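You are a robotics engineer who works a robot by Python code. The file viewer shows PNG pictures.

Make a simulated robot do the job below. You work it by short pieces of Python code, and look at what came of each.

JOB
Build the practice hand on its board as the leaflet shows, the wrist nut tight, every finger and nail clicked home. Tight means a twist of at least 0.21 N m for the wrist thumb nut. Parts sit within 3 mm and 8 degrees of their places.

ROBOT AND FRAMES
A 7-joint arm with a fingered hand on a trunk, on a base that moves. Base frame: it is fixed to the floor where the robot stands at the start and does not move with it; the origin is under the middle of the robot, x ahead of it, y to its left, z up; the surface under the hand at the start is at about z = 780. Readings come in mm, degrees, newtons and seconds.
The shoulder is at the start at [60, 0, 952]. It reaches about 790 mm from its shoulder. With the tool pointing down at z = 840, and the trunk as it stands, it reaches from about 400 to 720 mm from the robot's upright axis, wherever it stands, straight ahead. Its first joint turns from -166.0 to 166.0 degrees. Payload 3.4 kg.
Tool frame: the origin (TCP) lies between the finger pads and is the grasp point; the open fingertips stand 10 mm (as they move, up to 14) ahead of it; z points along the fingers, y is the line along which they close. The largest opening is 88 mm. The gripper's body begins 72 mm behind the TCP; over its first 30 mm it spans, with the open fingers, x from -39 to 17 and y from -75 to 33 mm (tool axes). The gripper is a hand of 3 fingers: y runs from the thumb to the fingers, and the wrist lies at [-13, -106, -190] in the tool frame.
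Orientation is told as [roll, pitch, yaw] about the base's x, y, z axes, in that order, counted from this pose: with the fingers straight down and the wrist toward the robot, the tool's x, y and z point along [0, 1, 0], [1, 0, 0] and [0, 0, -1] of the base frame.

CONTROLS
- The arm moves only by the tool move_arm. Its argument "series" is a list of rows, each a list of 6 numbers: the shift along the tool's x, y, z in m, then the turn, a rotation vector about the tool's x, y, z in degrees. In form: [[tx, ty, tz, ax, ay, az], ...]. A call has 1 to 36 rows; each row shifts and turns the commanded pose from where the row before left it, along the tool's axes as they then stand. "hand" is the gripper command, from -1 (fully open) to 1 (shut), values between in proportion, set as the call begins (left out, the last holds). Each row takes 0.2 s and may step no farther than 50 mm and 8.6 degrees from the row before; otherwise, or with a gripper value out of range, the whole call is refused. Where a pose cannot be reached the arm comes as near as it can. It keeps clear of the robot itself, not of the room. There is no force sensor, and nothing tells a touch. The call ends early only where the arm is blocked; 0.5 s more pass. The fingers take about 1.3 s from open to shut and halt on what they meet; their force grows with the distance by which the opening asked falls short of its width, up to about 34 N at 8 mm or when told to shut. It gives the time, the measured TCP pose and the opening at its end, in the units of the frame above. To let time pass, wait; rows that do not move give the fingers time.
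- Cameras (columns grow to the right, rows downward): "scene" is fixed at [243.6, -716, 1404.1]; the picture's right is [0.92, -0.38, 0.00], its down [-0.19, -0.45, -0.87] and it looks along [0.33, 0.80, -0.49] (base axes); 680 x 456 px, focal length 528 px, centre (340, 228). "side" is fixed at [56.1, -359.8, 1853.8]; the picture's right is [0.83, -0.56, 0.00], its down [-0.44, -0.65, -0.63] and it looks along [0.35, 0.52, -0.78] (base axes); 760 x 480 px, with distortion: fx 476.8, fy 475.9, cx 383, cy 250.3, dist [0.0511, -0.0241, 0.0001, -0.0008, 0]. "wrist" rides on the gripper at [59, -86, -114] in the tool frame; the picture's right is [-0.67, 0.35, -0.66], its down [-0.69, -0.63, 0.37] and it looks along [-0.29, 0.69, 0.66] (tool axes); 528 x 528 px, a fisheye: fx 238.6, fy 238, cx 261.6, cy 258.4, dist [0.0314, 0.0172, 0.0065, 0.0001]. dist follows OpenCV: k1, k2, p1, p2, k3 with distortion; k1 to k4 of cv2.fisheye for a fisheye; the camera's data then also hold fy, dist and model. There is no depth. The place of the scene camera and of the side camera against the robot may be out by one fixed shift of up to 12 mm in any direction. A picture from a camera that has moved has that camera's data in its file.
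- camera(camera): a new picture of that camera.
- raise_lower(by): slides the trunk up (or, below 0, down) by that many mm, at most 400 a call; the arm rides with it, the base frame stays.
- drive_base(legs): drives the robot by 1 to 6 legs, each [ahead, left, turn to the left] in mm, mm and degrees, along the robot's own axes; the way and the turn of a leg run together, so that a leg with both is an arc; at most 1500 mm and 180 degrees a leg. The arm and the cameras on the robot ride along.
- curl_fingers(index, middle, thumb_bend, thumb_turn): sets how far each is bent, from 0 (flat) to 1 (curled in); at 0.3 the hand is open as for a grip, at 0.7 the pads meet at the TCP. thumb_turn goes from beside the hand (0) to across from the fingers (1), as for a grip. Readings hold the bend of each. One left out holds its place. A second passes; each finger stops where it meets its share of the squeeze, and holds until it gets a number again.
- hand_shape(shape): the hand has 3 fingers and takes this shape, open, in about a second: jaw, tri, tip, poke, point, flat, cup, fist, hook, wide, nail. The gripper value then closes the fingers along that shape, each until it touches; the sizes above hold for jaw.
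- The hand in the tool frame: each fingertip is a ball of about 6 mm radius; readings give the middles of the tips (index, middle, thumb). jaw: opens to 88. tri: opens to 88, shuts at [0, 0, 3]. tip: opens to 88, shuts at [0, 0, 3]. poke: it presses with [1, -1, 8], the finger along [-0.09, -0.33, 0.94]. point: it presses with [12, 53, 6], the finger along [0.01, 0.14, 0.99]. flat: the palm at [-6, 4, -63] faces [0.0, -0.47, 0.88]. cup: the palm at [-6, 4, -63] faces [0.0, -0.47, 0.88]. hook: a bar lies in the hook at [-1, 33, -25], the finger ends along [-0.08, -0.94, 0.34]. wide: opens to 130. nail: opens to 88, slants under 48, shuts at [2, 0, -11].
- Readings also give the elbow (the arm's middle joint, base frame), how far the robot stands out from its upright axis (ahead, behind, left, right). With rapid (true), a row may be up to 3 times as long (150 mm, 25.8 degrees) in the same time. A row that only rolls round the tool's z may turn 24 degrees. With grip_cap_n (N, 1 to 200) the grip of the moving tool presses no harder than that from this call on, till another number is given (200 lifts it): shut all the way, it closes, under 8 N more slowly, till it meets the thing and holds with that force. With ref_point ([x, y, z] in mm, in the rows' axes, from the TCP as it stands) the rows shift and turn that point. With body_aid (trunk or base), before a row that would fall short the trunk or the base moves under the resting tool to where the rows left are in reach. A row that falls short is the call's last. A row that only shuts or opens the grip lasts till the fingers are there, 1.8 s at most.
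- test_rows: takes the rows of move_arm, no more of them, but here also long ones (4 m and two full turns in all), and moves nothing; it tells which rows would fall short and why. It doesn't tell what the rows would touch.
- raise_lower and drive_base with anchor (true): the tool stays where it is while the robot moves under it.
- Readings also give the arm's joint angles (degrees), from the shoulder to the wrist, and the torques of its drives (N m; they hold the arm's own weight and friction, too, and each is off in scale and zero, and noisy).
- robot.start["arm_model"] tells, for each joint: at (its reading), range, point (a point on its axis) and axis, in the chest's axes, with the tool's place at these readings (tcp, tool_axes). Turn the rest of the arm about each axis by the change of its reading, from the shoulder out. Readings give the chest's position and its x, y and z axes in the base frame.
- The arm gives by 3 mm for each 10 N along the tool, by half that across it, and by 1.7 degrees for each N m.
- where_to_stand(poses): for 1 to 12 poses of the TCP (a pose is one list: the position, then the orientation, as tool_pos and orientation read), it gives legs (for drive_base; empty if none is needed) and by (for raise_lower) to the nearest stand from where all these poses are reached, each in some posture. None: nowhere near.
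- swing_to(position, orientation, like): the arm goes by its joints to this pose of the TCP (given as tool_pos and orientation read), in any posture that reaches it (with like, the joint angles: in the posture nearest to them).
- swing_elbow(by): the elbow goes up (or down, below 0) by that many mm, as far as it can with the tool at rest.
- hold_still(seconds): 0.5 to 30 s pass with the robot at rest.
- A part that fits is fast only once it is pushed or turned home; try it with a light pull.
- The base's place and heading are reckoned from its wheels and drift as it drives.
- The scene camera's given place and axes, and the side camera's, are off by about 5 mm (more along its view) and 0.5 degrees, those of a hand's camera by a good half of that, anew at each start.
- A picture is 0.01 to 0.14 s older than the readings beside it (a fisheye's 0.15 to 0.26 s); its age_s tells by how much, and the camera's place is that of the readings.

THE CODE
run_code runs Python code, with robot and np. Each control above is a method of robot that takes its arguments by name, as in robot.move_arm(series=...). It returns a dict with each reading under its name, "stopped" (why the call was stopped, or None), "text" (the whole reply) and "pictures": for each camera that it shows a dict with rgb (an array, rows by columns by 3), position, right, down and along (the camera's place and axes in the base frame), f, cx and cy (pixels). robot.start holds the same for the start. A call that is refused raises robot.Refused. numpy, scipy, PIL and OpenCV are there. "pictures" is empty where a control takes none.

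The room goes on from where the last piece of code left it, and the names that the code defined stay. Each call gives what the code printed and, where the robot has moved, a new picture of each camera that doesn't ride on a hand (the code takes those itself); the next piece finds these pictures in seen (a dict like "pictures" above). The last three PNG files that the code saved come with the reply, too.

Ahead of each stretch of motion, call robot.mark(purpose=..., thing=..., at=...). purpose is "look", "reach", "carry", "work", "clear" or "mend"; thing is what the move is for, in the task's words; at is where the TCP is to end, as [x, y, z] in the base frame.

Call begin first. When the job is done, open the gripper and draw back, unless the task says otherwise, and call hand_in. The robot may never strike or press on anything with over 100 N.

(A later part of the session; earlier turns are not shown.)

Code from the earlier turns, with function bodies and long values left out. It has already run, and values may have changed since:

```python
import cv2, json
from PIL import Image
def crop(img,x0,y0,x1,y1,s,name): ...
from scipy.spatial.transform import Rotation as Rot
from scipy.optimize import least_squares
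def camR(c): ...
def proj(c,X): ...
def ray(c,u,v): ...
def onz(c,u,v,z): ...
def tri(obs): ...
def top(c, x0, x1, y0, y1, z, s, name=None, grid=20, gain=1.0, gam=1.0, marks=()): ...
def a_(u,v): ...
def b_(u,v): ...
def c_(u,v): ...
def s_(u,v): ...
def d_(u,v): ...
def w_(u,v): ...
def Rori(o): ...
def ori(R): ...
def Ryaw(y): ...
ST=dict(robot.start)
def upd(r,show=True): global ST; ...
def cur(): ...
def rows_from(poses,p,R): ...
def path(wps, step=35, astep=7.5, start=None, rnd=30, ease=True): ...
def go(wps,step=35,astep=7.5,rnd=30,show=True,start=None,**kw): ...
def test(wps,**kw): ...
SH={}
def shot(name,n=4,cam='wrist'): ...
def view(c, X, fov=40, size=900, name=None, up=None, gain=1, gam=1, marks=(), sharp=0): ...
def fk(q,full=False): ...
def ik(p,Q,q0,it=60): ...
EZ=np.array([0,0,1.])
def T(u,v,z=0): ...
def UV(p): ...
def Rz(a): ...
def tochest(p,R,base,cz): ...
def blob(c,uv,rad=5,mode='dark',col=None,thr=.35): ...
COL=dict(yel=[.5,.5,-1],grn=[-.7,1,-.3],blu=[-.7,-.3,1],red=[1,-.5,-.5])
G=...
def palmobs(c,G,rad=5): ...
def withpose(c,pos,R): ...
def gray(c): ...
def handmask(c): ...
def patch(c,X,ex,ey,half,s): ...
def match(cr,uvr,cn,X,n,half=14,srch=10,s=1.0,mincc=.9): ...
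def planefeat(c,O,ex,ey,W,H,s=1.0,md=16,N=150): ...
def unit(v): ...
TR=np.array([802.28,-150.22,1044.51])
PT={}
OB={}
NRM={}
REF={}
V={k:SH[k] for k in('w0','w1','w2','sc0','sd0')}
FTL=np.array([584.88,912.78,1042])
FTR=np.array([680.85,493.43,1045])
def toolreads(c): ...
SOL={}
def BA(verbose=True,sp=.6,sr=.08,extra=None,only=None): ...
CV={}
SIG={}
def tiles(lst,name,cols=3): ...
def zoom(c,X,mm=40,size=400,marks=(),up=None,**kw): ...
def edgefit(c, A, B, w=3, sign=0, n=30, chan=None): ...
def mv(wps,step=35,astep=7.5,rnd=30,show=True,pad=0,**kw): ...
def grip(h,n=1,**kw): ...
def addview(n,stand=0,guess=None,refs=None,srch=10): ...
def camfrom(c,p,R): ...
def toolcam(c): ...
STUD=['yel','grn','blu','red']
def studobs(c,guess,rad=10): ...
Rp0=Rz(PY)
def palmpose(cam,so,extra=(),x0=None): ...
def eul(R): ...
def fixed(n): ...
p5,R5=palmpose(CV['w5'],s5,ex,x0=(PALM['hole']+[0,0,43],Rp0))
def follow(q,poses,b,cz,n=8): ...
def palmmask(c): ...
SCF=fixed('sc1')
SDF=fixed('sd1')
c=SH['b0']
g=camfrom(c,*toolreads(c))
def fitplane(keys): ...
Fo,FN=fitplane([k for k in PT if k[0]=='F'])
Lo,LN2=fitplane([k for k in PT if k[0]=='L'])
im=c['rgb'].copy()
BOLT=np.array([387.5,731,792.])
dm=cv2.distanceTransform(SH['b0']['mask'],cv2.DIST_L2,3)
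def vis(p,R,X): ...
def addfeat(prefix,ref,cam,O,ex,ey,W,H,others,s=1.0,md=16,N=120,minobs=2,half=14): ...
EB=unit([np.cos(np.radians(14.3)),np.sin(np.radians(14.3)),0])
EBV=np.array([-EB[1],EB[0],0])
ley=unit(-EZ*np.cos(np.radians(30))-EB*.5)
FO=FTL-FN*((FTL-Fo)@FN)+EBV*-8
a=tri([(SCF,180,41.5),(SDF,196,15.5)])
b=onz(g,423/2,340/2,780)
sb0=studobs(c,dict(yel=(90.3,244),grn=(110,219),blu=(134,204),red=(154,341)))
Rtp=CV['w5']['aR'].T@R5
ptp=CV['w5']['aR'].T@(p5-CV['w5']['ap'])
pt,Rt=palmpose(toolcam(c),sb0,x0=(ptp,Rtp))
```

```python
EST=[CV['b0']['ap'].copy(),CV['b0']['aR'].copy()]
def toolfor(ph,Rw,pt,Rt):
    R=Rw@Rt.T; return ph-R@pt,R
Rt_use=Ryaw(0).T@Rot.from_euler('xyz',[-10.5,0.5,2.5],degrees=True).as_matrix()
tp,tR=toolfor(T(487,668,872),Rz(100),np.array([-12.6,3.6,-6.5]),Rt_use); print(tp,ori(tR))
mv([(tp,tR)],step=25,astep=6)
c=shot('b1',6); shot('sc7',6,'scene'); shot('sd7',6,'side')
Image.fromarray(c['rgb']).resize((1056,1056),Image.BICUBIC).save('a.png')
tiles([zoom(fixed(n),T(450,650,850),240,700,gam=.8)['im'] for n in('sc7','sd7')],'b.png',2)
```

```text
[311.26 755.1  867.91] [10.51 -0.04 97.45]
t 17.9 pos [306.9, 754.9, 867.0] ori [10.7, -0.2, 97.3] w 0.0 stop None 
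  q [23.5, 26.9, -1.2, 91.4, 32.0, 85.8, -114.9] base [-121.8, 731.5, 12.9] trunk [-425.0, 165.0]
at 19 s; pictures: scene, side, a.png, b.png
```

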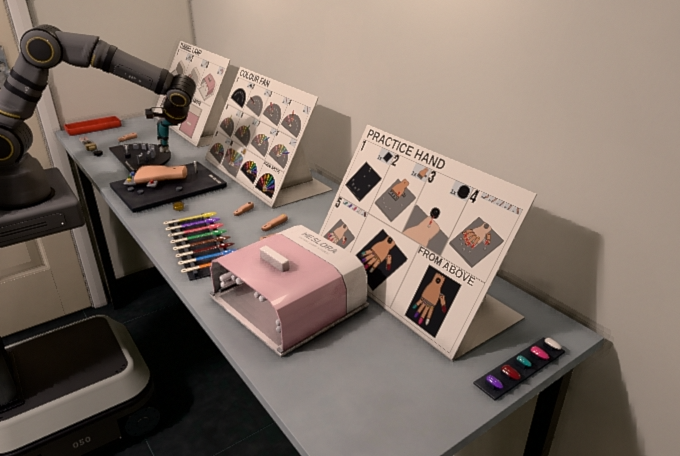

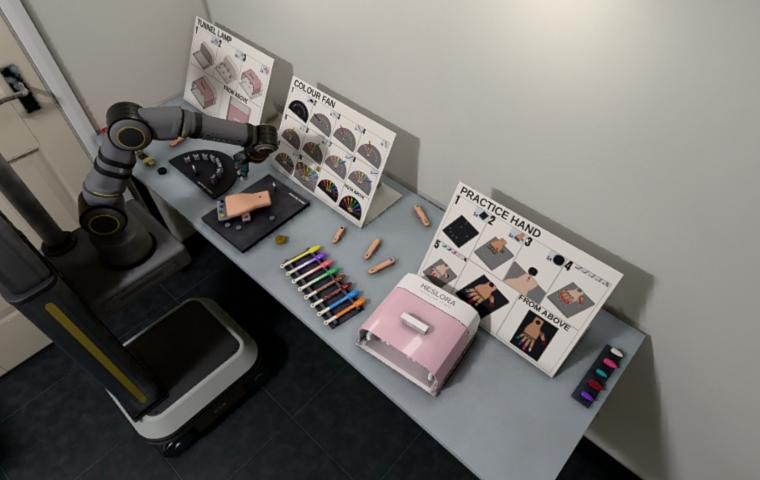

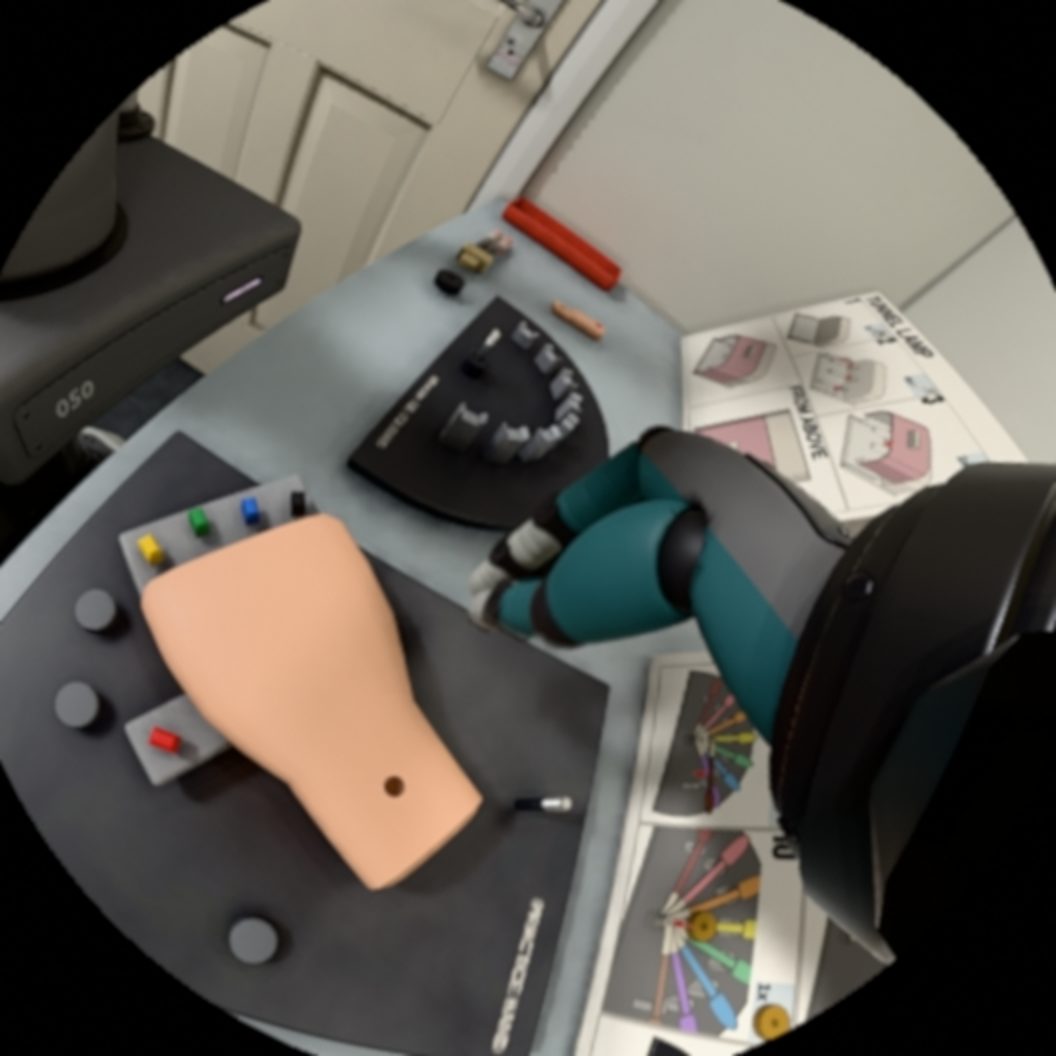

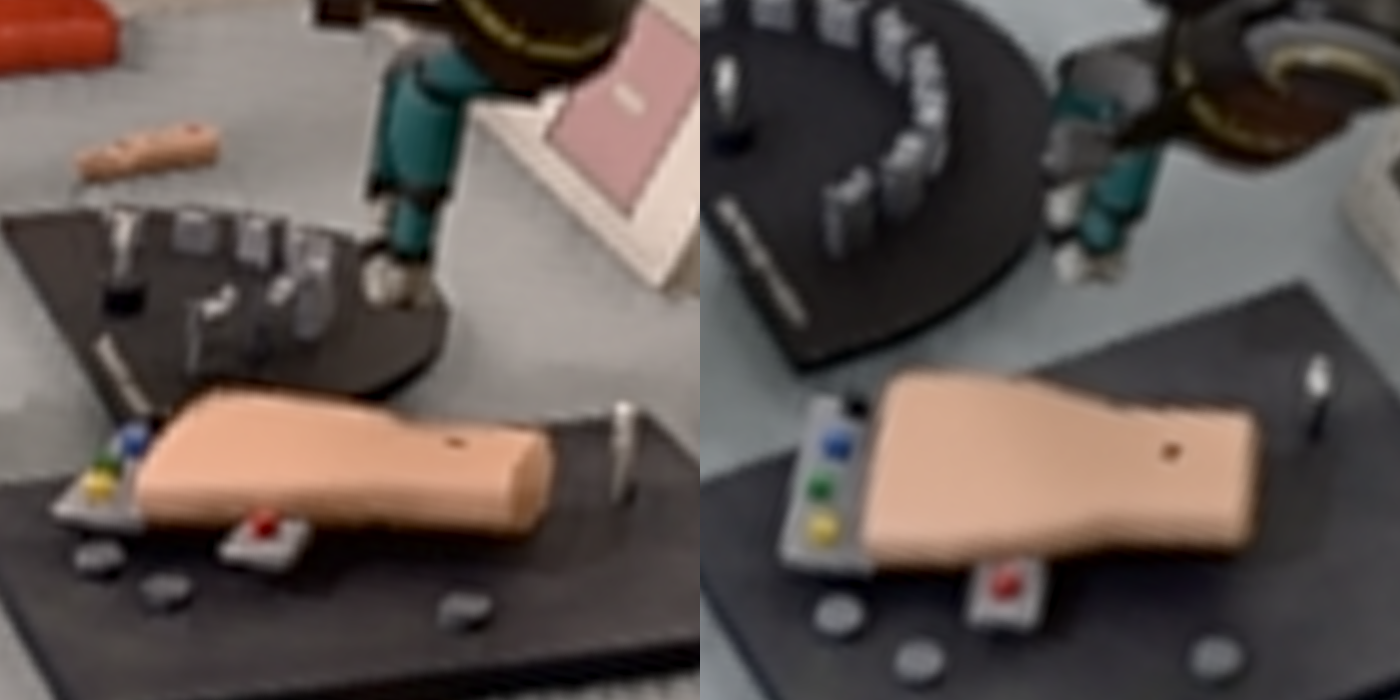

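```python
for a,b in(('sc6','sc7'),('sd6','sd7')):
    for k in('p4','pad'):
        print(a,k,[np.round(blob(SH[n],OB[k]['sc0' if a[1]=='c' else 'sd0'],4,'bright'),2) for n in(a,b)])
def closedmask(c):
    m=handmask(c); cv2.fillPoly(m,[np.array([(228,285),(275,240),(320,205),(330,330),(260,325),(232,318)])],0); return m
c=SH['b1'];c['mask']=closedmask(c);c['stand']=1;c['base']=SH['b0']['base'];gray(c);V['b1']=c
def standfix(p,R,s,base):
    e=SOL.get(('s',s),np.zeros(3));o=np.r_[base[:2],0]; return o+Rz(e[2])@(p-o)+[e[0],e[1],0],Rz(e[2])@R
g=camfrom(c,*standfix(*toolreads(c),1,c['base']))
print(addview('b1',1,g))
print(addfeat('Fc','b1',g,FO,-EBV,ley,420,300,{'sc0':(SCF,1.5),'sd0':(SDF,1.5),'b0':(CV['b0'],1.0)}))
TO=np.array([468.6,1429.4,1036.]); 
print(addfeat('Ft','b0',CV['b0'],TO-EBV*5,-EBV,ley,420,300,{'sc0':(SCF,2),'sd0':(SDF,2),'b1':(g,1.5)},s=1.5,md=22,minobs=3))
for k,uv in[('p3',(48,305)),('p4',(38,352)),('pad',(126,470))]: print(k,proj(g,PT[k])); OB[k]['b1']=blob(c,uv,14,'bright')
OB['nut']['b1']=blob(c,(224,141),9)
for k in('p1','p2','p3','p4','pad'): SIG[k]=.8
BA()
top(CV['b1'],140,460,560,820,802,4,'a.png',grid=20,gam=.7)
zoom(CV['b1'],BOLT+[0,0,17],60,800,gam=.6,name='b.png');
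```

```text
sc6 p4 [array([139.95, 190.53]), array([139.87, 190.72])]
sc6 pad [array([178.56, 187.47]), array([178.44, 187.67])]
sd6 p4 [array([237.94, 226.92]), array([237.96, 226.99])]
sd6 pad [array([271.39, 217.23]), array([271.41, 217.4 ])]
0
2
39
p3 [ 48.72 307.38]
p4 [ 39.26 355.38]
pad [129.12 473.66]
w0 [ 0.42 -0.36  0.46 -0.08 -0.06  0.02] n 76 med px 0.08 max 9.88
w1 [ 0.25 -0.33  0.09  0.07  0.05 -0.1 ] n 76 med px 0.06 max 0.48
w2 [-0.3   0.21 -0.03 -0.02 -0.02  0.03] n 49 med px 0.04 max 0.94
sc0 [-4.45 -5.58 -7.7   0.17  0.11  0.18] n 217 med px 0.05 max 3.74
sd0 [ 3.52 -3.38 -6.27  0.03 -0.03  0.3 ] n 214 med px 0.05 max 1.53
w3 [ 0.14  0.37  0.2   0.02 -0.    0.03] n 38 med px 0.03 max 0.42
w4 [-0.06  0.49 -0.23 -0.03  0.01  0.04] n 35 med px 0.03 max 0.26
w5 [-0.44 -0.34 -0.32  0.01 -0.01 -0.03] n 43 med px 0.03 max 0.18
b0 [-0.44 -0.01 -0.09  0.01  0.04  0.04] n 82 med px 0.05 max 0.51
b1 [ 0.45  0.02 -0.03 -0.03 -0.04 -0.03] n 33 med px 0.07 max 0.38
ex [ 0.59 -1.77 -1.44  0.11 -0.1   0.04] sd [1.19 1.2  1.88 0.07 0.05 0.19] [(1, array([ 3.53,  3.03, -0.05]))]
hole [ 521.87 -198.34  801.48] [1.36 1.39 2.14] {'w0': 0.1, 'w1': 0.2, 'w2': 0.1, 'sc0': 0.1, 'sd0': 0.1}
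yel [465.82 -91.03 790.22] [1.2  1.3  2.26] {'w0': 0.2, 'w1': 0.2, 'w2': 0.1, 'sc0': 0.1, 'sd0': 0.2, 'w3': 0.1}
grn [485.9  -82.49 790.36] [1.24 1.32 2.24] {'w0': 0.1, 'w1': 0.1, 'w2': 0.1, 'sc0': 0.1, 'sd0': 0.2, 'w3': 0.1}
blu [507.02 -81.13 791.43] [1.29 1.33 2.24] {'w0': 0.2, 'w1': 0.5, 'w2': 0.0, 'sc0': 0.2, 'sd0': 0.0, 'w3': 0.4}
blk [526.65 -81.98 789.58] [1.46 1.38 2.56] {'w0': 0.3, 'w1': 0.4, 'w2': 0.9, 'sc0': 1.3, 'sd0': 0.2}
red [ 456.86 -159.04  790.02] [1.23 1.3  2.22] {'w0': 0.2, 'w1': 0.1, 'w2': 0.1, 'sc0': 0.1, 'sd0': 0.1, 'w3': 0.1}
nut [ 122.92 1025.45  787.51] [4.71 8.69 5.65] {'sc0': 0.7, 'sd0': 0.8, 'b0': 0.5, 'b1': 0.4}
ynut [309.32 546.93 791.36] [2.34 2.18 2.37] {'sc0': 0.1, 'sd0': 0.1, 'b0': 0.0}
pad [322.98 625.66 802.2 ] [2.55 2.25 2.69] {'sc0': 0.3, 'sd0': 0.0, 'b1': 0.1}
p1 [221.72 737.37 803.09] [3.27 7.43 5.  ] {'sc0': 0.1, 'sd0': 0.1}
p2 [204.77 704.87 802.92] [2.9  2.92 3.19] {'sc0': 0.1, 'sd0': 0.1, 'b0': 0.1}
p3 [203.06 670.96 803.09] [2.74 2.47 2.69] {'sc0': 0.3, 'sd0': 0.2, 'b0': 0.2, 'b1': 0.2}
p4 [225.47 644.35 802.65] [2.62 2.37 2.64] {'sc0': 0.2, 'sd0': 0.2, 'b0': 0.3, 'b1': 0.3}
at 19 s; pictures: a.png, b.png
```

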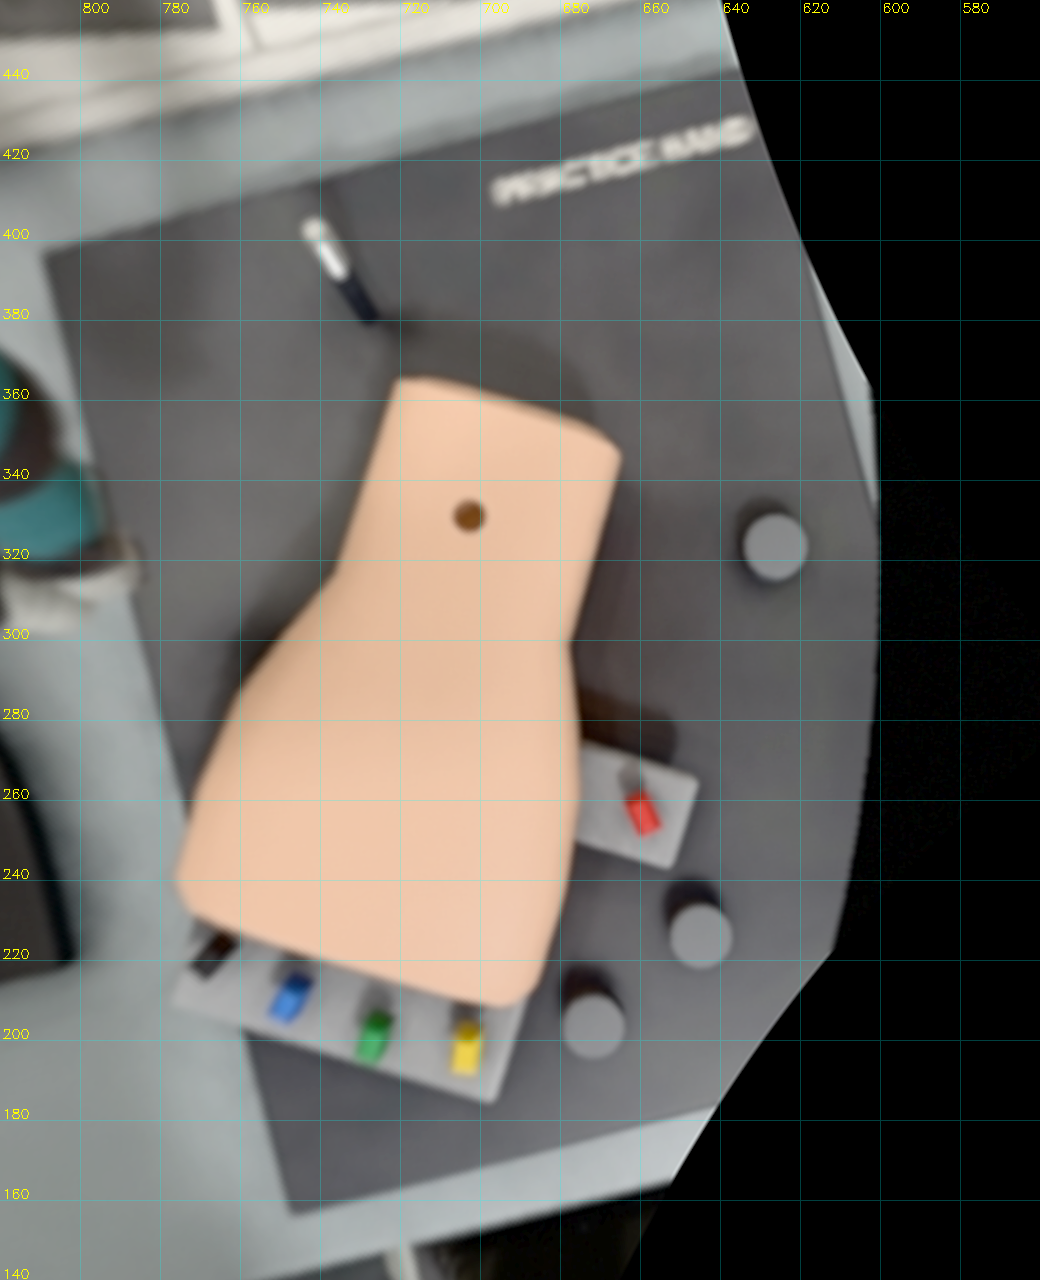

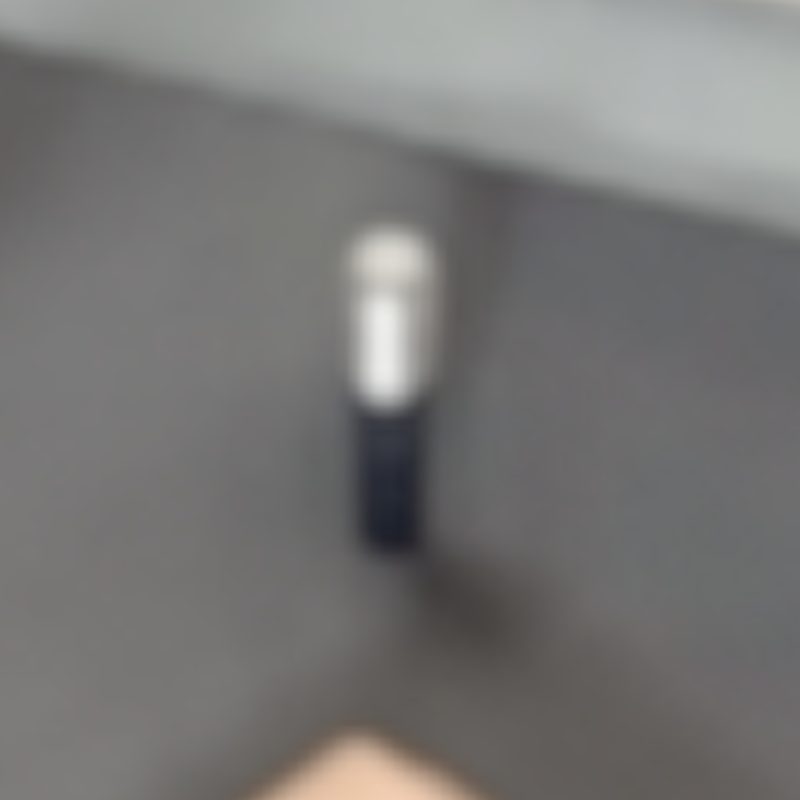

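```python
PALM={k:PT[k].copy() for k in G}; PM={k:Rp0.T@(PALM[k]-PALM['hole']) for k in PALM}
bias={k:np.zeros(2) for k in STUD}
def fitrigid(M,obs,x0,show=True):
    def f(x):
        R=Rot.from_rotvec(np.radians(x[3:])).as_matrix()@x0[1]; p=x0[0]+x[:3]
        return np.concatenate([(proj(c,p+R@M[k])-np.array(uv))/s for c,k,uv,s in obs])
    s=least_squares(f,np.zeros(6),loss='soft_l1'); x=s.x
    if show: print('res',s.fun.round(1),'sd',np.sqrt(np.diag(np.linalg.inv(s.jac.T@s.jac))))
    return x0[0]+x[:3],Rot.from_rotvec(np.radians(x[3:])).as_matrix()@x0[1]
def palmall(cams,x0,hole=True):
    for it in range(2):
        o=[]
        for c in cams:
            fe=c.get('model')=='fisheye'
            for k in STUD: o.append((c,k,blob(c,proj(c,x0[0]+x0[1]@PM[k]),9 if fe else 3,'col',COL[k]),.5 if fe else .4))
            if hole is True or (hole=='fixed' and not fe): o.append((c,'hole',blob(c,proj(c,x0[0]),7 if fe else 2),.2))
        x0=fitrigid(PM,o,x0,it==1)
    return x0
x0=fitrigid(PM,[(CV['b1'],k,np.array(uv)/2,1) for k,uv in dict(yel=(151,549),grn=(198,521),blu=(250,511),red=(165,740),hole=(394,786)).items()],(np.array([322,703,824.]),Rz(72)))
pw,Rw=palmall([CV['b1'],fixed('sc7'),fixed('sd7')],x0);print(pw,eul(Rw))
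# bolt top
zb=zoom(CV['b1'],BOLT+[0,0,17],60,800); 
zs=[zoom(fixed(n),(385,731,815),50,500,gam=.7) for n in('sc7','sd7')]
def src(v,u,w_): o,d=ray(v,u,w_); return proj(v['src'],o+100*d)
for z in(825,827,829,831): print(z,onz(zb,390,255,z))
for z in(792,793,794): print(z,onz(zb,390,528,z))
tiles([z['im'] for z in zs],'b.png',2)
tc=toolcam(SH['w3']); im=SH['w3']['rgb'].copy()
for X in[(-67,0,-14),(-60,0,-14),(-75,0,-14),(-67,0,30),(-67,0,8)]:
    q=proj(tc,X);cv2.circle(im,(int(q[0]),int(q[1])),2,(255,255,0),-1)
Image.fromarray(im).resize((792,792)).save('a.png')
```

```text
res [-0.1 -0.1  0.4  0.3 -0.2 -0.2  0.   0.  -0.  -0. ] sd [0.88 0.88 4.04 2.84 2.68 0.42]
res [-0.  -0.3 -0.   0.6 -0.5  0.3 -1.8 -0.8  0.3 -0.2 -0.1  0.5  0.8  0.2  0.8 -0.9  0.8  2.8  0.6  0.1 -0.4 -0.5 -0.5 -0.2 -0.2 -0.8  0.1  0.4  0.3 -0.2] sd [0.17 0.18 0.53 0.95 0.4  0.17]
[323.97 697.14 830.66] [-1.88  0.51 73.53]
825 [388.59 732.53 825.  ]
827 [387.36 731.74 827.  ]
829 [386.12 730.95 829.  ]
831 [384.89 730.16 831.  ]
792 [386.22 731.14 792.  ]
793 [385.72 730.81 793.  ]
794 [385.22 730.49 794.  ]
at 19 s; pictures: b.png, a.png
```

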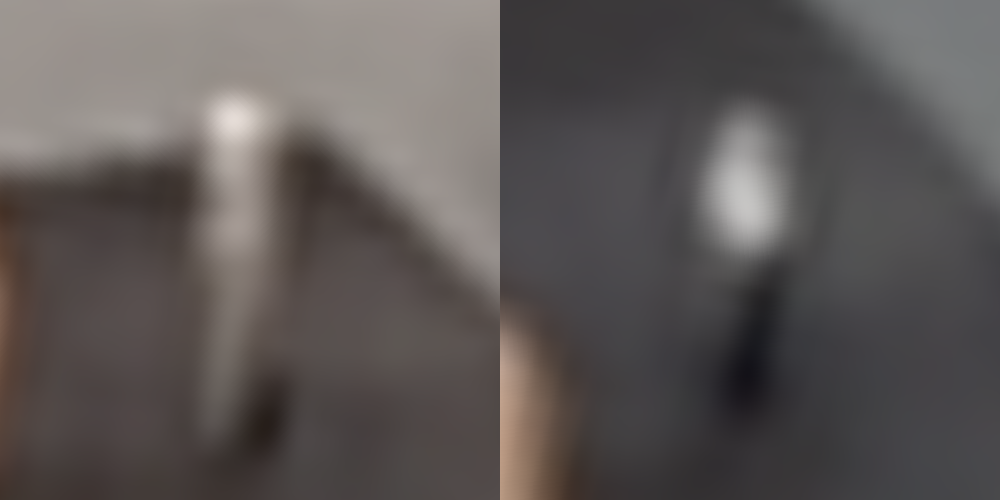

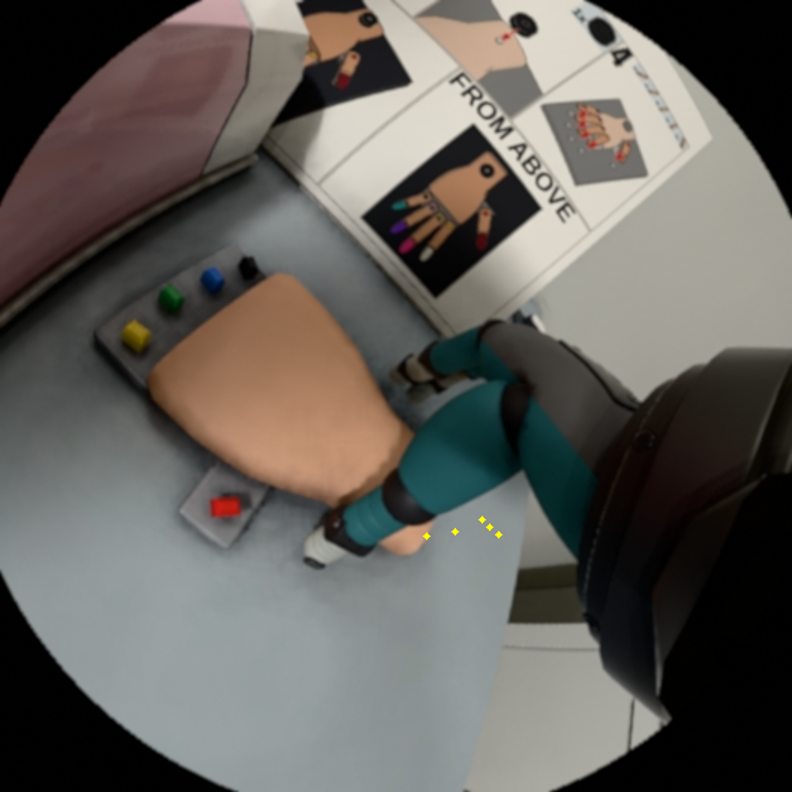

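```python
def planeview(c,O,ex,ey,a0,a1,b0,b1,s,grid=5,gam=.7):
    A=a0+(np.arange(int((a1-a0)*s))+.5)/s;B=b1-(np.arange(int((b1-b0)*s))+.5)/s
    uv=proj(c,O+A[None,:,None]*ex+B[:,None,None]*ey).astype(np.float32)
    im=cv2.remap(c['rgb'],uv[...,0],uv[...,1],cv2.INTER_CUBIC); im=(255*(im/255.)**gam).astype(np.uint8); ov=im.copy()
    if grid:
        for a in np.arange(np.ceil(a0/grid)*grid,a1,grid):
            q=int((a-a0)*s);cv2.line(ov,(q,0),(q,9999),(0,255,255),1)
            if round(a/grid)%2==0:
                for i in(im,ov):cv2.putText(i,'%d'%a,(q+2,12),0,.4,(255,255,0),1)
        for b in np.arange(np.ceil(b0/grid)*grid,b1,grid):
            q=int((b1-b)*s);cv2.line(ov,(0,q),(9999,q),(0,255,255),1)
            if round(b/grid)%2==0:
                for i in(im,ov):cv2.putText(i,'%d'%b,(2,q-2),0,.4,(255,255,0),1)
    return cv2.addWeighted(im,.75,ov,.25,0)
H0=PALM['hole']
L=[planeview(CV['sc0'],H0+Rp0@[0,y,0],Rp0[:,0],EZ,-40,40,-40,10,8) for y in(-24,-26)]
L+=[planeview(c,H0+Rp0@[0,0,-12],Rp0[:,1],-Rp0[:,0],-40,140,-70,50,640/180,10)[:400] for c in(CV['sd0'],CV['w1'])]
tiles(L,'a.png',2)
Image.fromarray(planeview(CV['b1'],pw+Rw@[0,0,-12],Rw[:,1],-Rw[:,0],-40,140,-60,70,7,10)).save('b.png')
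for nme,cs,X in[('hand',(CV['sc0'],CV['sd0']),TR),('fan',(SCF,SDF),FTR)]:
    pass
```

```text
at 19 s; pictures: a.png, b.png
```

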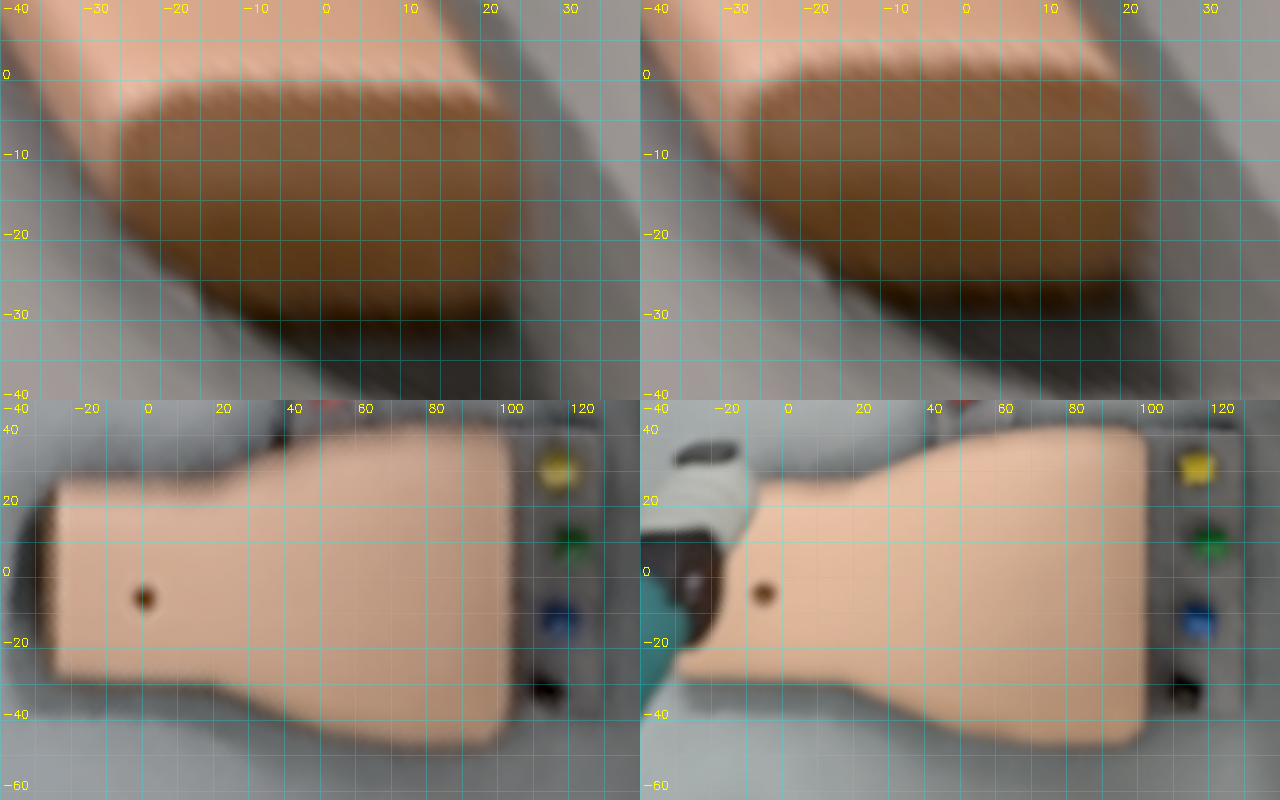

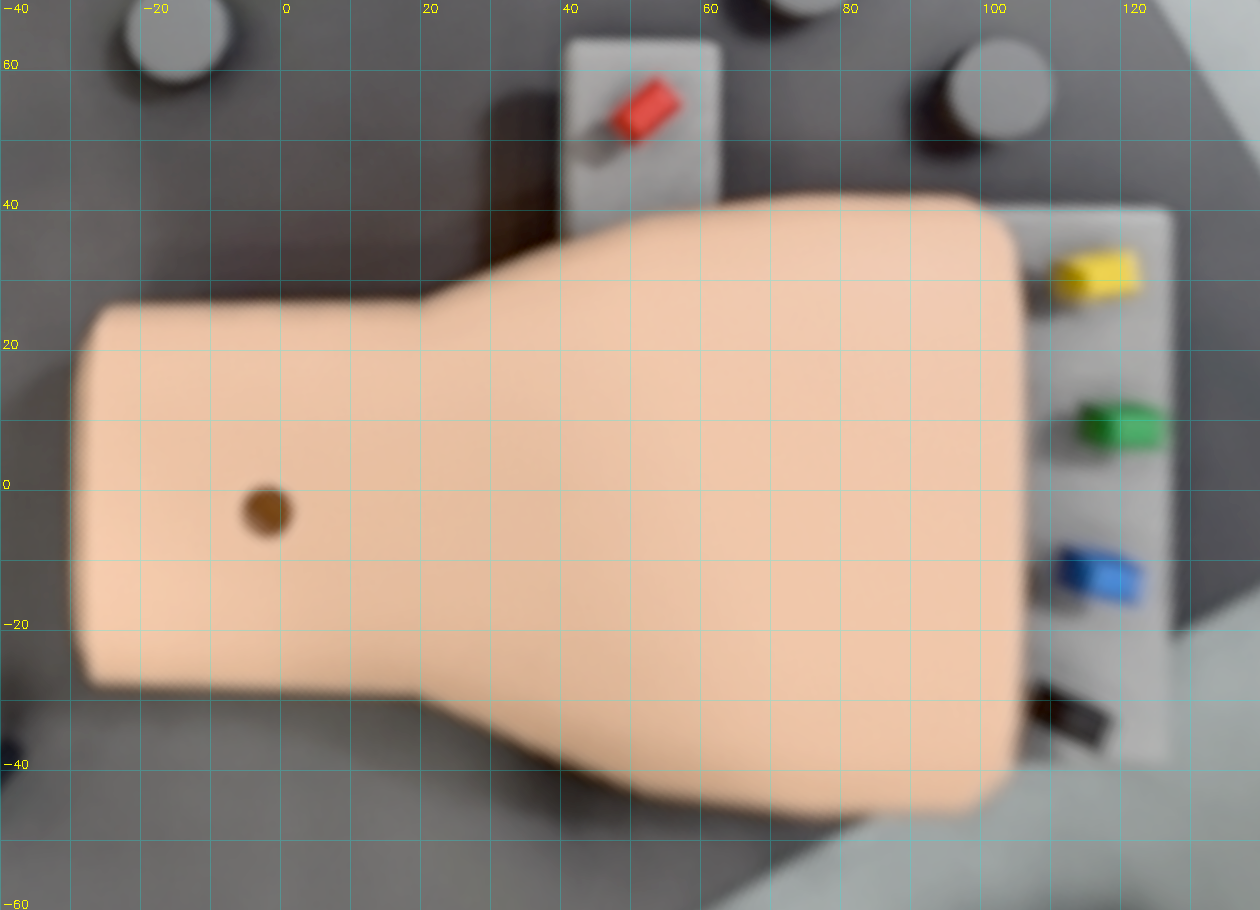

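```python
EST=[CV['b1']['ap'].copy(),CV['b1']['aR'].copy()]
gp=pw+Rw@[-0.5,70.5,-19]+[0,0,2]; print(gp,EST[0],ori(EST[1]))
robot.mark(purpose='mend',thing='palm',at=[float(v) for v in gp])
r=upd(robot.hand_shape(shape='wide'));print(r['fingertips'])
mv([(gp+[0,0,38],73.5)],step=22,astep=6,hand=-0.62);print(ST['fingertips'])
c=shot('b2',6); shot('sc8',6,'scene'); shot('sd8',6,'side')
Image.fromarray(c['rgb']).resize((1056,1056),Image.BICUBIC).save('a.png')
```

```text
[256.8  716.28 811.37] [310.76 757.86 867.44] [10.75 -0.15 97.3 ]
t 19.5 pos [307.0, 754.8, 867.2] ori [10.7, -0.2, 97.3] w 125.3 stop None 
  q [23.5, 26.9, -1.2, 91.4, 32.0, 85.8, -114.9] base [-121.8, 731.5, 12.9] trunk [-425.0, 165.0]
[[5.3, 65.5, -9.5], [-9.0, 67.9, -9.1], [-1.6, -67.8, -10.2]]
t 21.4 pos [252.2, 714.3, 848.8] ori [-0.2, 0.0, 73.6] w 104.4 stop None 
  q [30.9, 6.2, -6.7, 122.8, 42.2, 64.5, -121.8] base [-121.8, 731.5, 12.9] trunk [-425.0, 165.0]
[[5.2, 58.1, -2.5], [-9.1, 58.7, -1.0], [0.3, -59.0, -2.6]]
at 21 s; pictures: scene, side, a.png
```

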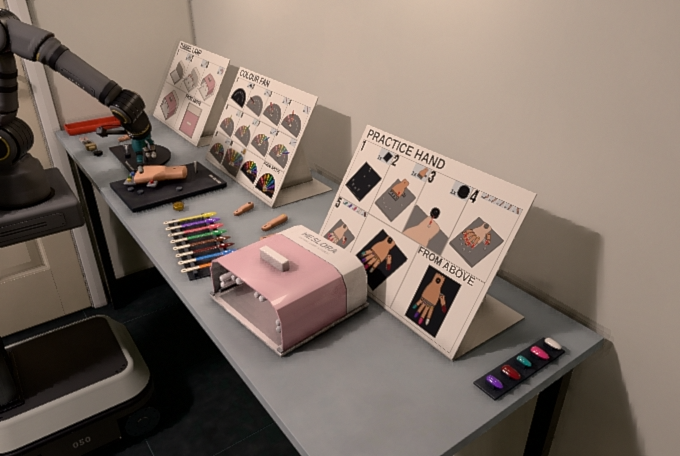

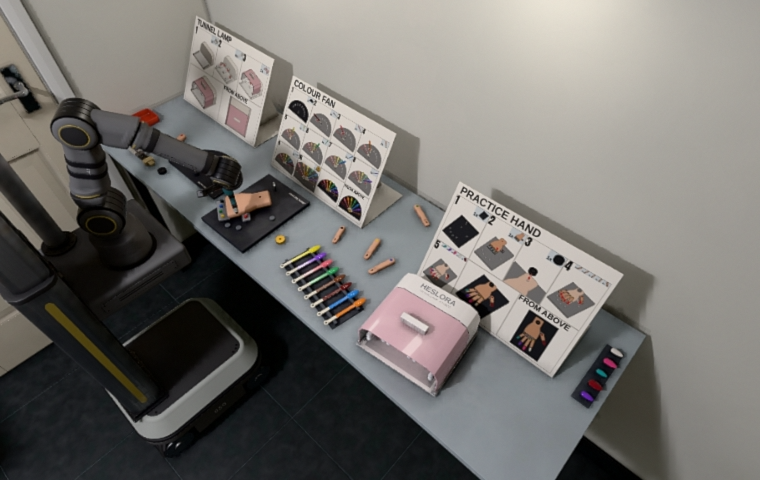

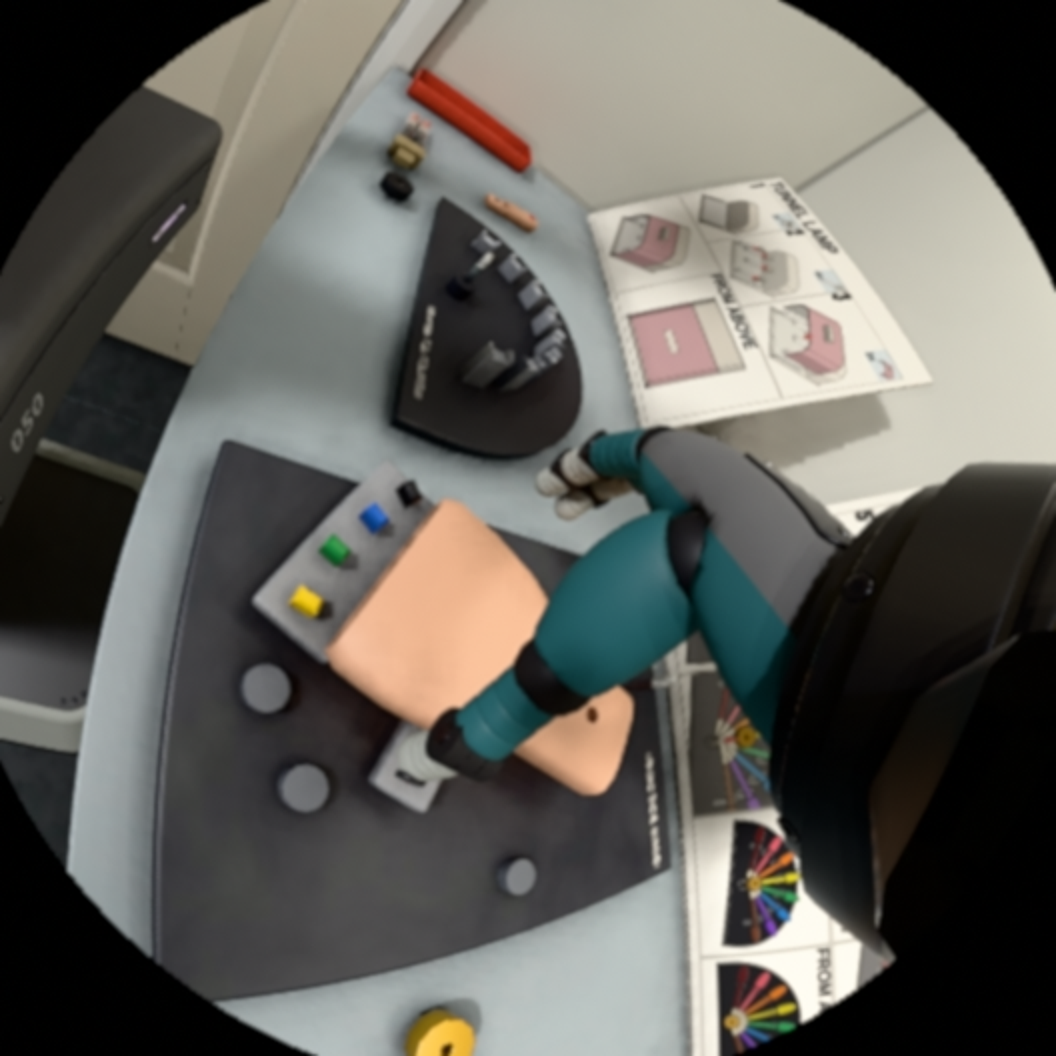

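```python
def circ(c,X,r,w=2.0,sign=-1,ex=None,ey=None,chan=None,arc=None,fixr=False):
    ex=np.array([1.,0,0]) if ex is None else ex; ey=np.array([0,1.,0]) if ey is None else ey
    X=np.array(X,float); srcim=c['rgb'].astype(np.float32)@np.array(chan if chan is not None else [1/3]*3,np.float32)
    an=np.radians(np.arange(0,360,6) if arc is None else np.arange(arc[0],arc[1],6)); D=np.cos(an)[:,None]*ex+np.sin(an)[:,None]*ey
    for it in range(3):
        rs=np.arange(r-w,r+w,.05); uv=proj(c,X+rs[None,:,None]*D[:,None,:]).astype(np.float32)
        I=cv2.GaussianBlur(cv2.remap(srcim,uv[...,0],uv[...,1],cv2.INTER_CUBIC),(0,0),sigmaX=3,sigmaY=.1); gg=np.gradient(I,axis=1)*sign
        st=np.clip(gg.max(1),1e-6,None); gg=np.clip(gg-.7*st[:,None],0,None); e=(gg*rs).sum(1)/np.maximum(gg.sum(1),1e-9)
        A=np.c_[np.cos(an),np.sin(an),np.ones(len(an))]; w0=np.minimum(st/np.median(st),1)**2*(e>0); wt=w0.copy()
        for i in range(6):
            if fixr: k=np.r_[np.linalg.lstsq(A[:,:2]*wt[:,None],(e-r)*wt,rcond=None)[0],r]
            else: k=np.linalg.lstsq(A*wt[:,None],e*wt,rcond=None)[0]
            res=e-A@k; wt=w0/(1+(res/.2)**2)
        X=X+k[0]*ex+k[1]*ey; r=k[2]
    return X,r,float(np.median(np.abs(res)))
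def newview(n,stand,mask=None,base=None):
    c=SH[n];c['mask']=mask if mask is not None else handmask(c);c['stand']=stand;c['base']=BASE[stand];gray(c)
    g=camfrom(c,*standfix(*toolreads(c),stand,c['base'])); k=addview(n,stand,g); return g,k
BASE={1:SH['b0']['base']}
m=handmask(SH['b2']);cv2.fillPoly(m,[np.array([(195,400),(205,350),(262,315),(280,375),(240,395)])],0);cv2.fillPoly(m,[np.array([(262,240),(295,208),(330,208),(330,260),(275,265)])],0)
g,k=newview('b2',1,m);print(k)
print(addfeat('Fd','b2',g,FO,-EBV,ley,420,300,{'sc0':(SCF,1.5),'sd0':(SDF,1.5),'b0':(CV['b0'],1.0),'b1':(CV['b1'],1.0)}))
for n,cc,ks in[('b0',CV['b0'],('p2','p3','p4')),('b1',CV['b1'],('p3','p4','pad')),('b2',g,('p3','p4','pad'))]:
    for k in ks:
        X,r,e=circ(cc,PT[k],8);print(n,k,X,round(r,2),round(e,2));OB[k][n]=tuple(proj(cc,X));SIG[k]=.4
OB['ynut']['b2']=blob(SH['b2'],(223,523),3) if False else OB['ynut'].get('b2',None)
OB['ynut']={k:v for k,v in OB['ynut'].items() if v is not None}
PT['hole2']=pw.copy();OB['hole2']={}
for n,cc in[('b1',CV['b1']),('b2',g)]:
    X,r,e=circ(cc,pw,3.3,sign=1);print(n,'hole',X,r,e);OB['hole2'][n]=tuple(proj(cc,X))
for n,m_ in[('sc0','sc7'),('sd0','sd7')]: OB['hole2'][n]=blob(SH[m_],proj(fixed(m_),pw),2)
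SIG['hole2']=.3
for k in('yel','grn','blu'):
    X=pw+Rw@PM[k];PT[k+'2']=X;OB[k+'2']={n:blob(cc,proj(cc,X),11,'col',COL[k]) for n,cc in[('b1',CV['b1']),('b2',g)]};SIG[k+'2']=.8
PT['bolt']=np.array([386,731,829.]);OB['bolt']={'b1':tuple(src(zb,390,258)),'sc0':tuple(src(zs[0],236,118)),'sd0':tuple(src(zs[1],250,125))}
BA()
zz=zoom(CV['b2'],PT['bolt'],50,700,gam=.7,marks=[PT['bolt']],name='a.png')
```

```text
37
6
b0 p2 [205.08 704.98 802.92] 8.02 0.07
b0 p3 [203.74 671.11 803.09] 7.99 0.07
b0 p4 [226.22 644.26 802.65] 8.02 0.13
b1 p3 [203.73 671.62 803.09] 7.66 0.07
b1 p4 [226.03 644.81 802.65] 7.69 0.06
b1 pad [323.24 626.06 802.2 ] 7.85 0.06
b2 p3 [202.76 671.89 803.09] 7.88 0.06
b2 p4 [225.11 645.26 802.65] 7.79 0.04
b2 pad [321.98 626.52 802.2 ] 7.82 0.08
b1 hole [324.08 697.19 830.66] 3.2970816397820872 0.03214540483449069
b2 hole [322.31 697.22 830.66] 3.010370936434139 0.06016337574452213
w0 [ 0.39 -0.21  0.59 -0.06 -0.07  0.03] n 76 med px 0.08 max 9.90
w1 [ 0.26 -0.32  0.13  0.07  0.05 -0.09] n 76 med px 0.06 max 0.48
w2 [-0.3   0.18 -0.07 -0.02 -0.01  0.03] n 49 med px 0.04 max 0.93
sc0 [-6.16 -6.51 -7.16  0.15  0.08  0.11] n 223 med px 0.06 max 3.74
sd0 [ 1.6  -3.78 -5.37  0.02 -0.08  0.23] n 220 med px 0.05 max 1.54
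w3 [0.15 0.32 0.11 0.02 0.   0.03] n 38 med px 0.03 max 0.42
w4 [-0.05  0.44 -0.32 -0.03  0.01  0.04] n 35 med px 0.03 max 0.26
w5 [-0.45 -0.37 -0.36  0.01 -0.01 -0.03] n 43 med px 0.03 max 0.18
b0 [-0.54  0.21 -0.32 -0.03  0.05 -0.01] n 85 med px 0.06 max 0.47
b1 [ 0.4   0.02 -0.44 -0.07 -0.04 -0.05] n 38 med px 0.09 max 0.41
b2 [ 0.15 -0.22  0.73  0.07 -0.02  0.07] n 50 med px 0.07 max 0.32
ex [ 0.2  -2.29 -1.38  0.08 -0.13  0.12] sd [1.04 1.14 1.84 0.06 0.05 0.17] [(1, array([3.68, 4.2 , 0.  ]))]
hole [ 521.61 -199.15  801.22] [1.3  1.23 2.06] {'w0': 0.1, 'w1': 0.2, 'w2': 0.1, 'sc0': 0.1, 'sd0': 0.1}
yel [465.62 -91.61 789.91] [1.16 1.15 2.18] {'w0': 0.2, 'w1': 0.2, 'w2': 0.1, 'sc0': 0.1, 'sd0': 0.2, 'w3': 0.1}
grn [485.74 -83.08 790.05] [1.2  1.17 2.16] {'w0': 0.1, 'w1': 0.1, 'w2': 0.1, 'sc0': 0.1, 'sd0': 0.2, 'w3': 0.1}
blu [506.89 -81.75 791.13] [1.25 1.19 2.16] {'w0': 0.2, 'w1': 0.5, 'w2': 0.0, 'sc0': 0.2, 'sd0': 0.0, 'w3': 0.4}
blk [526.56 -82.63 789.27] [1.42 1.23 2.48] {'w0': 0.3, 'w1': 0.4, 'w2': 0.9, 'sc0': 1.3, 'sd0': 0.2}
red [ 456.56 -159.7   789.69] [1.19 1.14 2.14] {'w0': 0.2, 'w1': 0.1, 'w2': 0.1, 'sc0': 0.1, 'sd0': 0.1, 'w3': 0.1}
nut [ 123.65 1027.4   786.42] [4.51 8.62 5.6 ] {'sc0': 0.7, 'sd0': 0.8, 'b0': 0.5, 'b1': 0.4}
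ynut [309.74 547.83 790.47] [2.21 2.02 2.23] {'sc0': 0.1, 'sd0': 0.1, 'b0': 0.0}
pad [323.94 627.03 801.5 ] [2.37 2.06 2.  ] {'sc0': 0.2, 'sd0': 0.2, 'b1': 0.1, 'b2': 0.1}
p1 [222.29 738.74 802.12] [3.12 7.37 4.95] {'sc0': 0.1, 'sd0': 0.1}
p2 [205.43 706.43 801.76] [2.63 2.45 2.29] {'sc0': 0.0, 'sd0': 0.1, 'b0': 0.0}
p3 [203.91 672.79 801.43] [2.51 2.26 2.02] {'sc0': 0.2, 'sd0': 0.1, 'b0': 0.2, 'b1': 0.1, 'b2': 0.1}
p4 [226.47 645.81 801.44] [2.43 2.18 2.  ] {'sc0': 0.1, 'sd0': 0.1, 'b0': 0.3, 'b1': 0.1, 'b2': 0.1}
hole2 [324.75 698.34 829.91] [2.56 2.21 1.96] {'b1': 0.1, 'b2': 0.1, 'sc0': 0.1, 'sd0': 0.1}
yel2 [203.88 701.87 814.79] [2.62 2.36 2.31] {'b1': 0.0, 'b2': 0.0}
grn2 [206.15 723.57 814.77] [2.68 2.45 2.34] {'b1': 0.3, 'b2': 0.3}
blu2 [215.2  743.15 814.85] [2.73 2.52 2.37] {'b1': 0.3, 'b2': 0.3}
bolt [385.43 731.11 830.32] [2.78 2.36 2.39] {'b1': 0.1, 'sc0': 0.6, 'sd0': 0.4}
at 21 s; pictures: a.png
```

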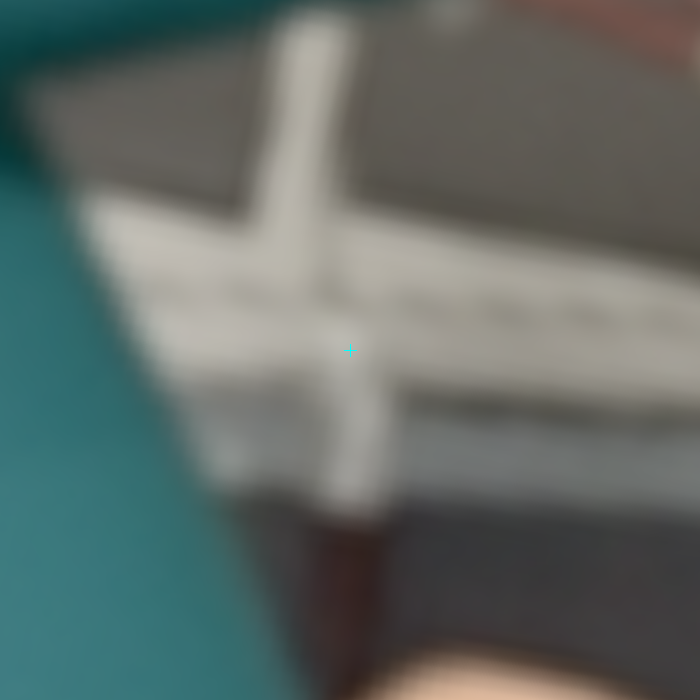

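```python
PALM={k:PT[k].copy() for k in G}; PM={k:Rp0.T@(PALM[k]-PALM['hole']) for k in PALM}
o=[(CV['b2'],k,OB[k+'2']['b2'],.5) for k in('yel','grn','blu')]+[(CV['b1'],k,OB[k+'2']['b1'],.5) for k in('yel','grn','blu')]+[(CV['b1'],'red',blob(SH['b1'],(82,370),10,'col',COL['red']),.5)]+[(CV[n],'hole',uv,.2) for n,uv in OB['hole2'].items()]
pw,Rw=fitrigid(PM,o,(pw,Rw));print(pw,eul(Rw))
EST=[CV['b2']['ap'].copy(),CV['b2']['aR'].copy()]
gp=pw+Rw@[0,70.5,-19]+[0,0,2.3]; print(gp,EST[0],ori(EST[1]))
mv([(gp,eul(Rw)[2])],step=16)
shot('b3',6)
grip(1,grip_cap_n=22)
shot('b4',6);shot('sc9',6,'scene'); shot('sd9',6,'side')
Image.fromarray(np.hstack([SH['b3']['rgb'],SH['b4']['rgb']])).resize((1584,792),Image.BICUBIC).save('a.png')
tiles([zoom(fixed(n),gp,200,700,gam=.8)['im'] for n in('sc9','sd9')],'b.png',2)
```

```text
res [ 0.   0.3  0.5 -0.2  1.5 -0.3  0.1  0.4 -0.1  0.9 -0.6  0.1 -0.8 -0.3 -0.2 -0.9 -0.1  0.3  0.7 -0.1  0.3 -0.5] sd [0.14 0.14 0.27 0.89 0.34 0.15]
[324.72 698.38 829.91] [-1.9  -0.18 73.72]
[257.71 718.01 810.88] [256.27 717.83 849.56] [-0.19 -0.04 73.76]
t 22.7 pos [253.3, 713.4, 810.3] ori [-0.1, 0.0, 73.7] w 104.3 stop None 
  q [31.2, 11.7, -6.3, 124.1, 45.2, 59.8, -127.4] base [-121.8, 731.5, 12.9] trunk [-425.0, 165.0]
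t 24.2 pos [253.3, 713.3, 810.5] ori [-0.1, 0.0, 73.7] w 79.0 stop None 
  q [31.2, 11.7, -6.4, 124.1, 45.2, 59.8, -127.3] base [-121.8, 731.5, 12.9] trunk [-425.0, 165.0]
  tips [[4.2, 48.1, 2.2], [-8.8, 41.9, 2.8], [-0.5, -48.3, 1.6]] bend [0.32, 0.37, 0.36, 0.98]
at 24 s; pictures: scene, side, a.png, b.png
```

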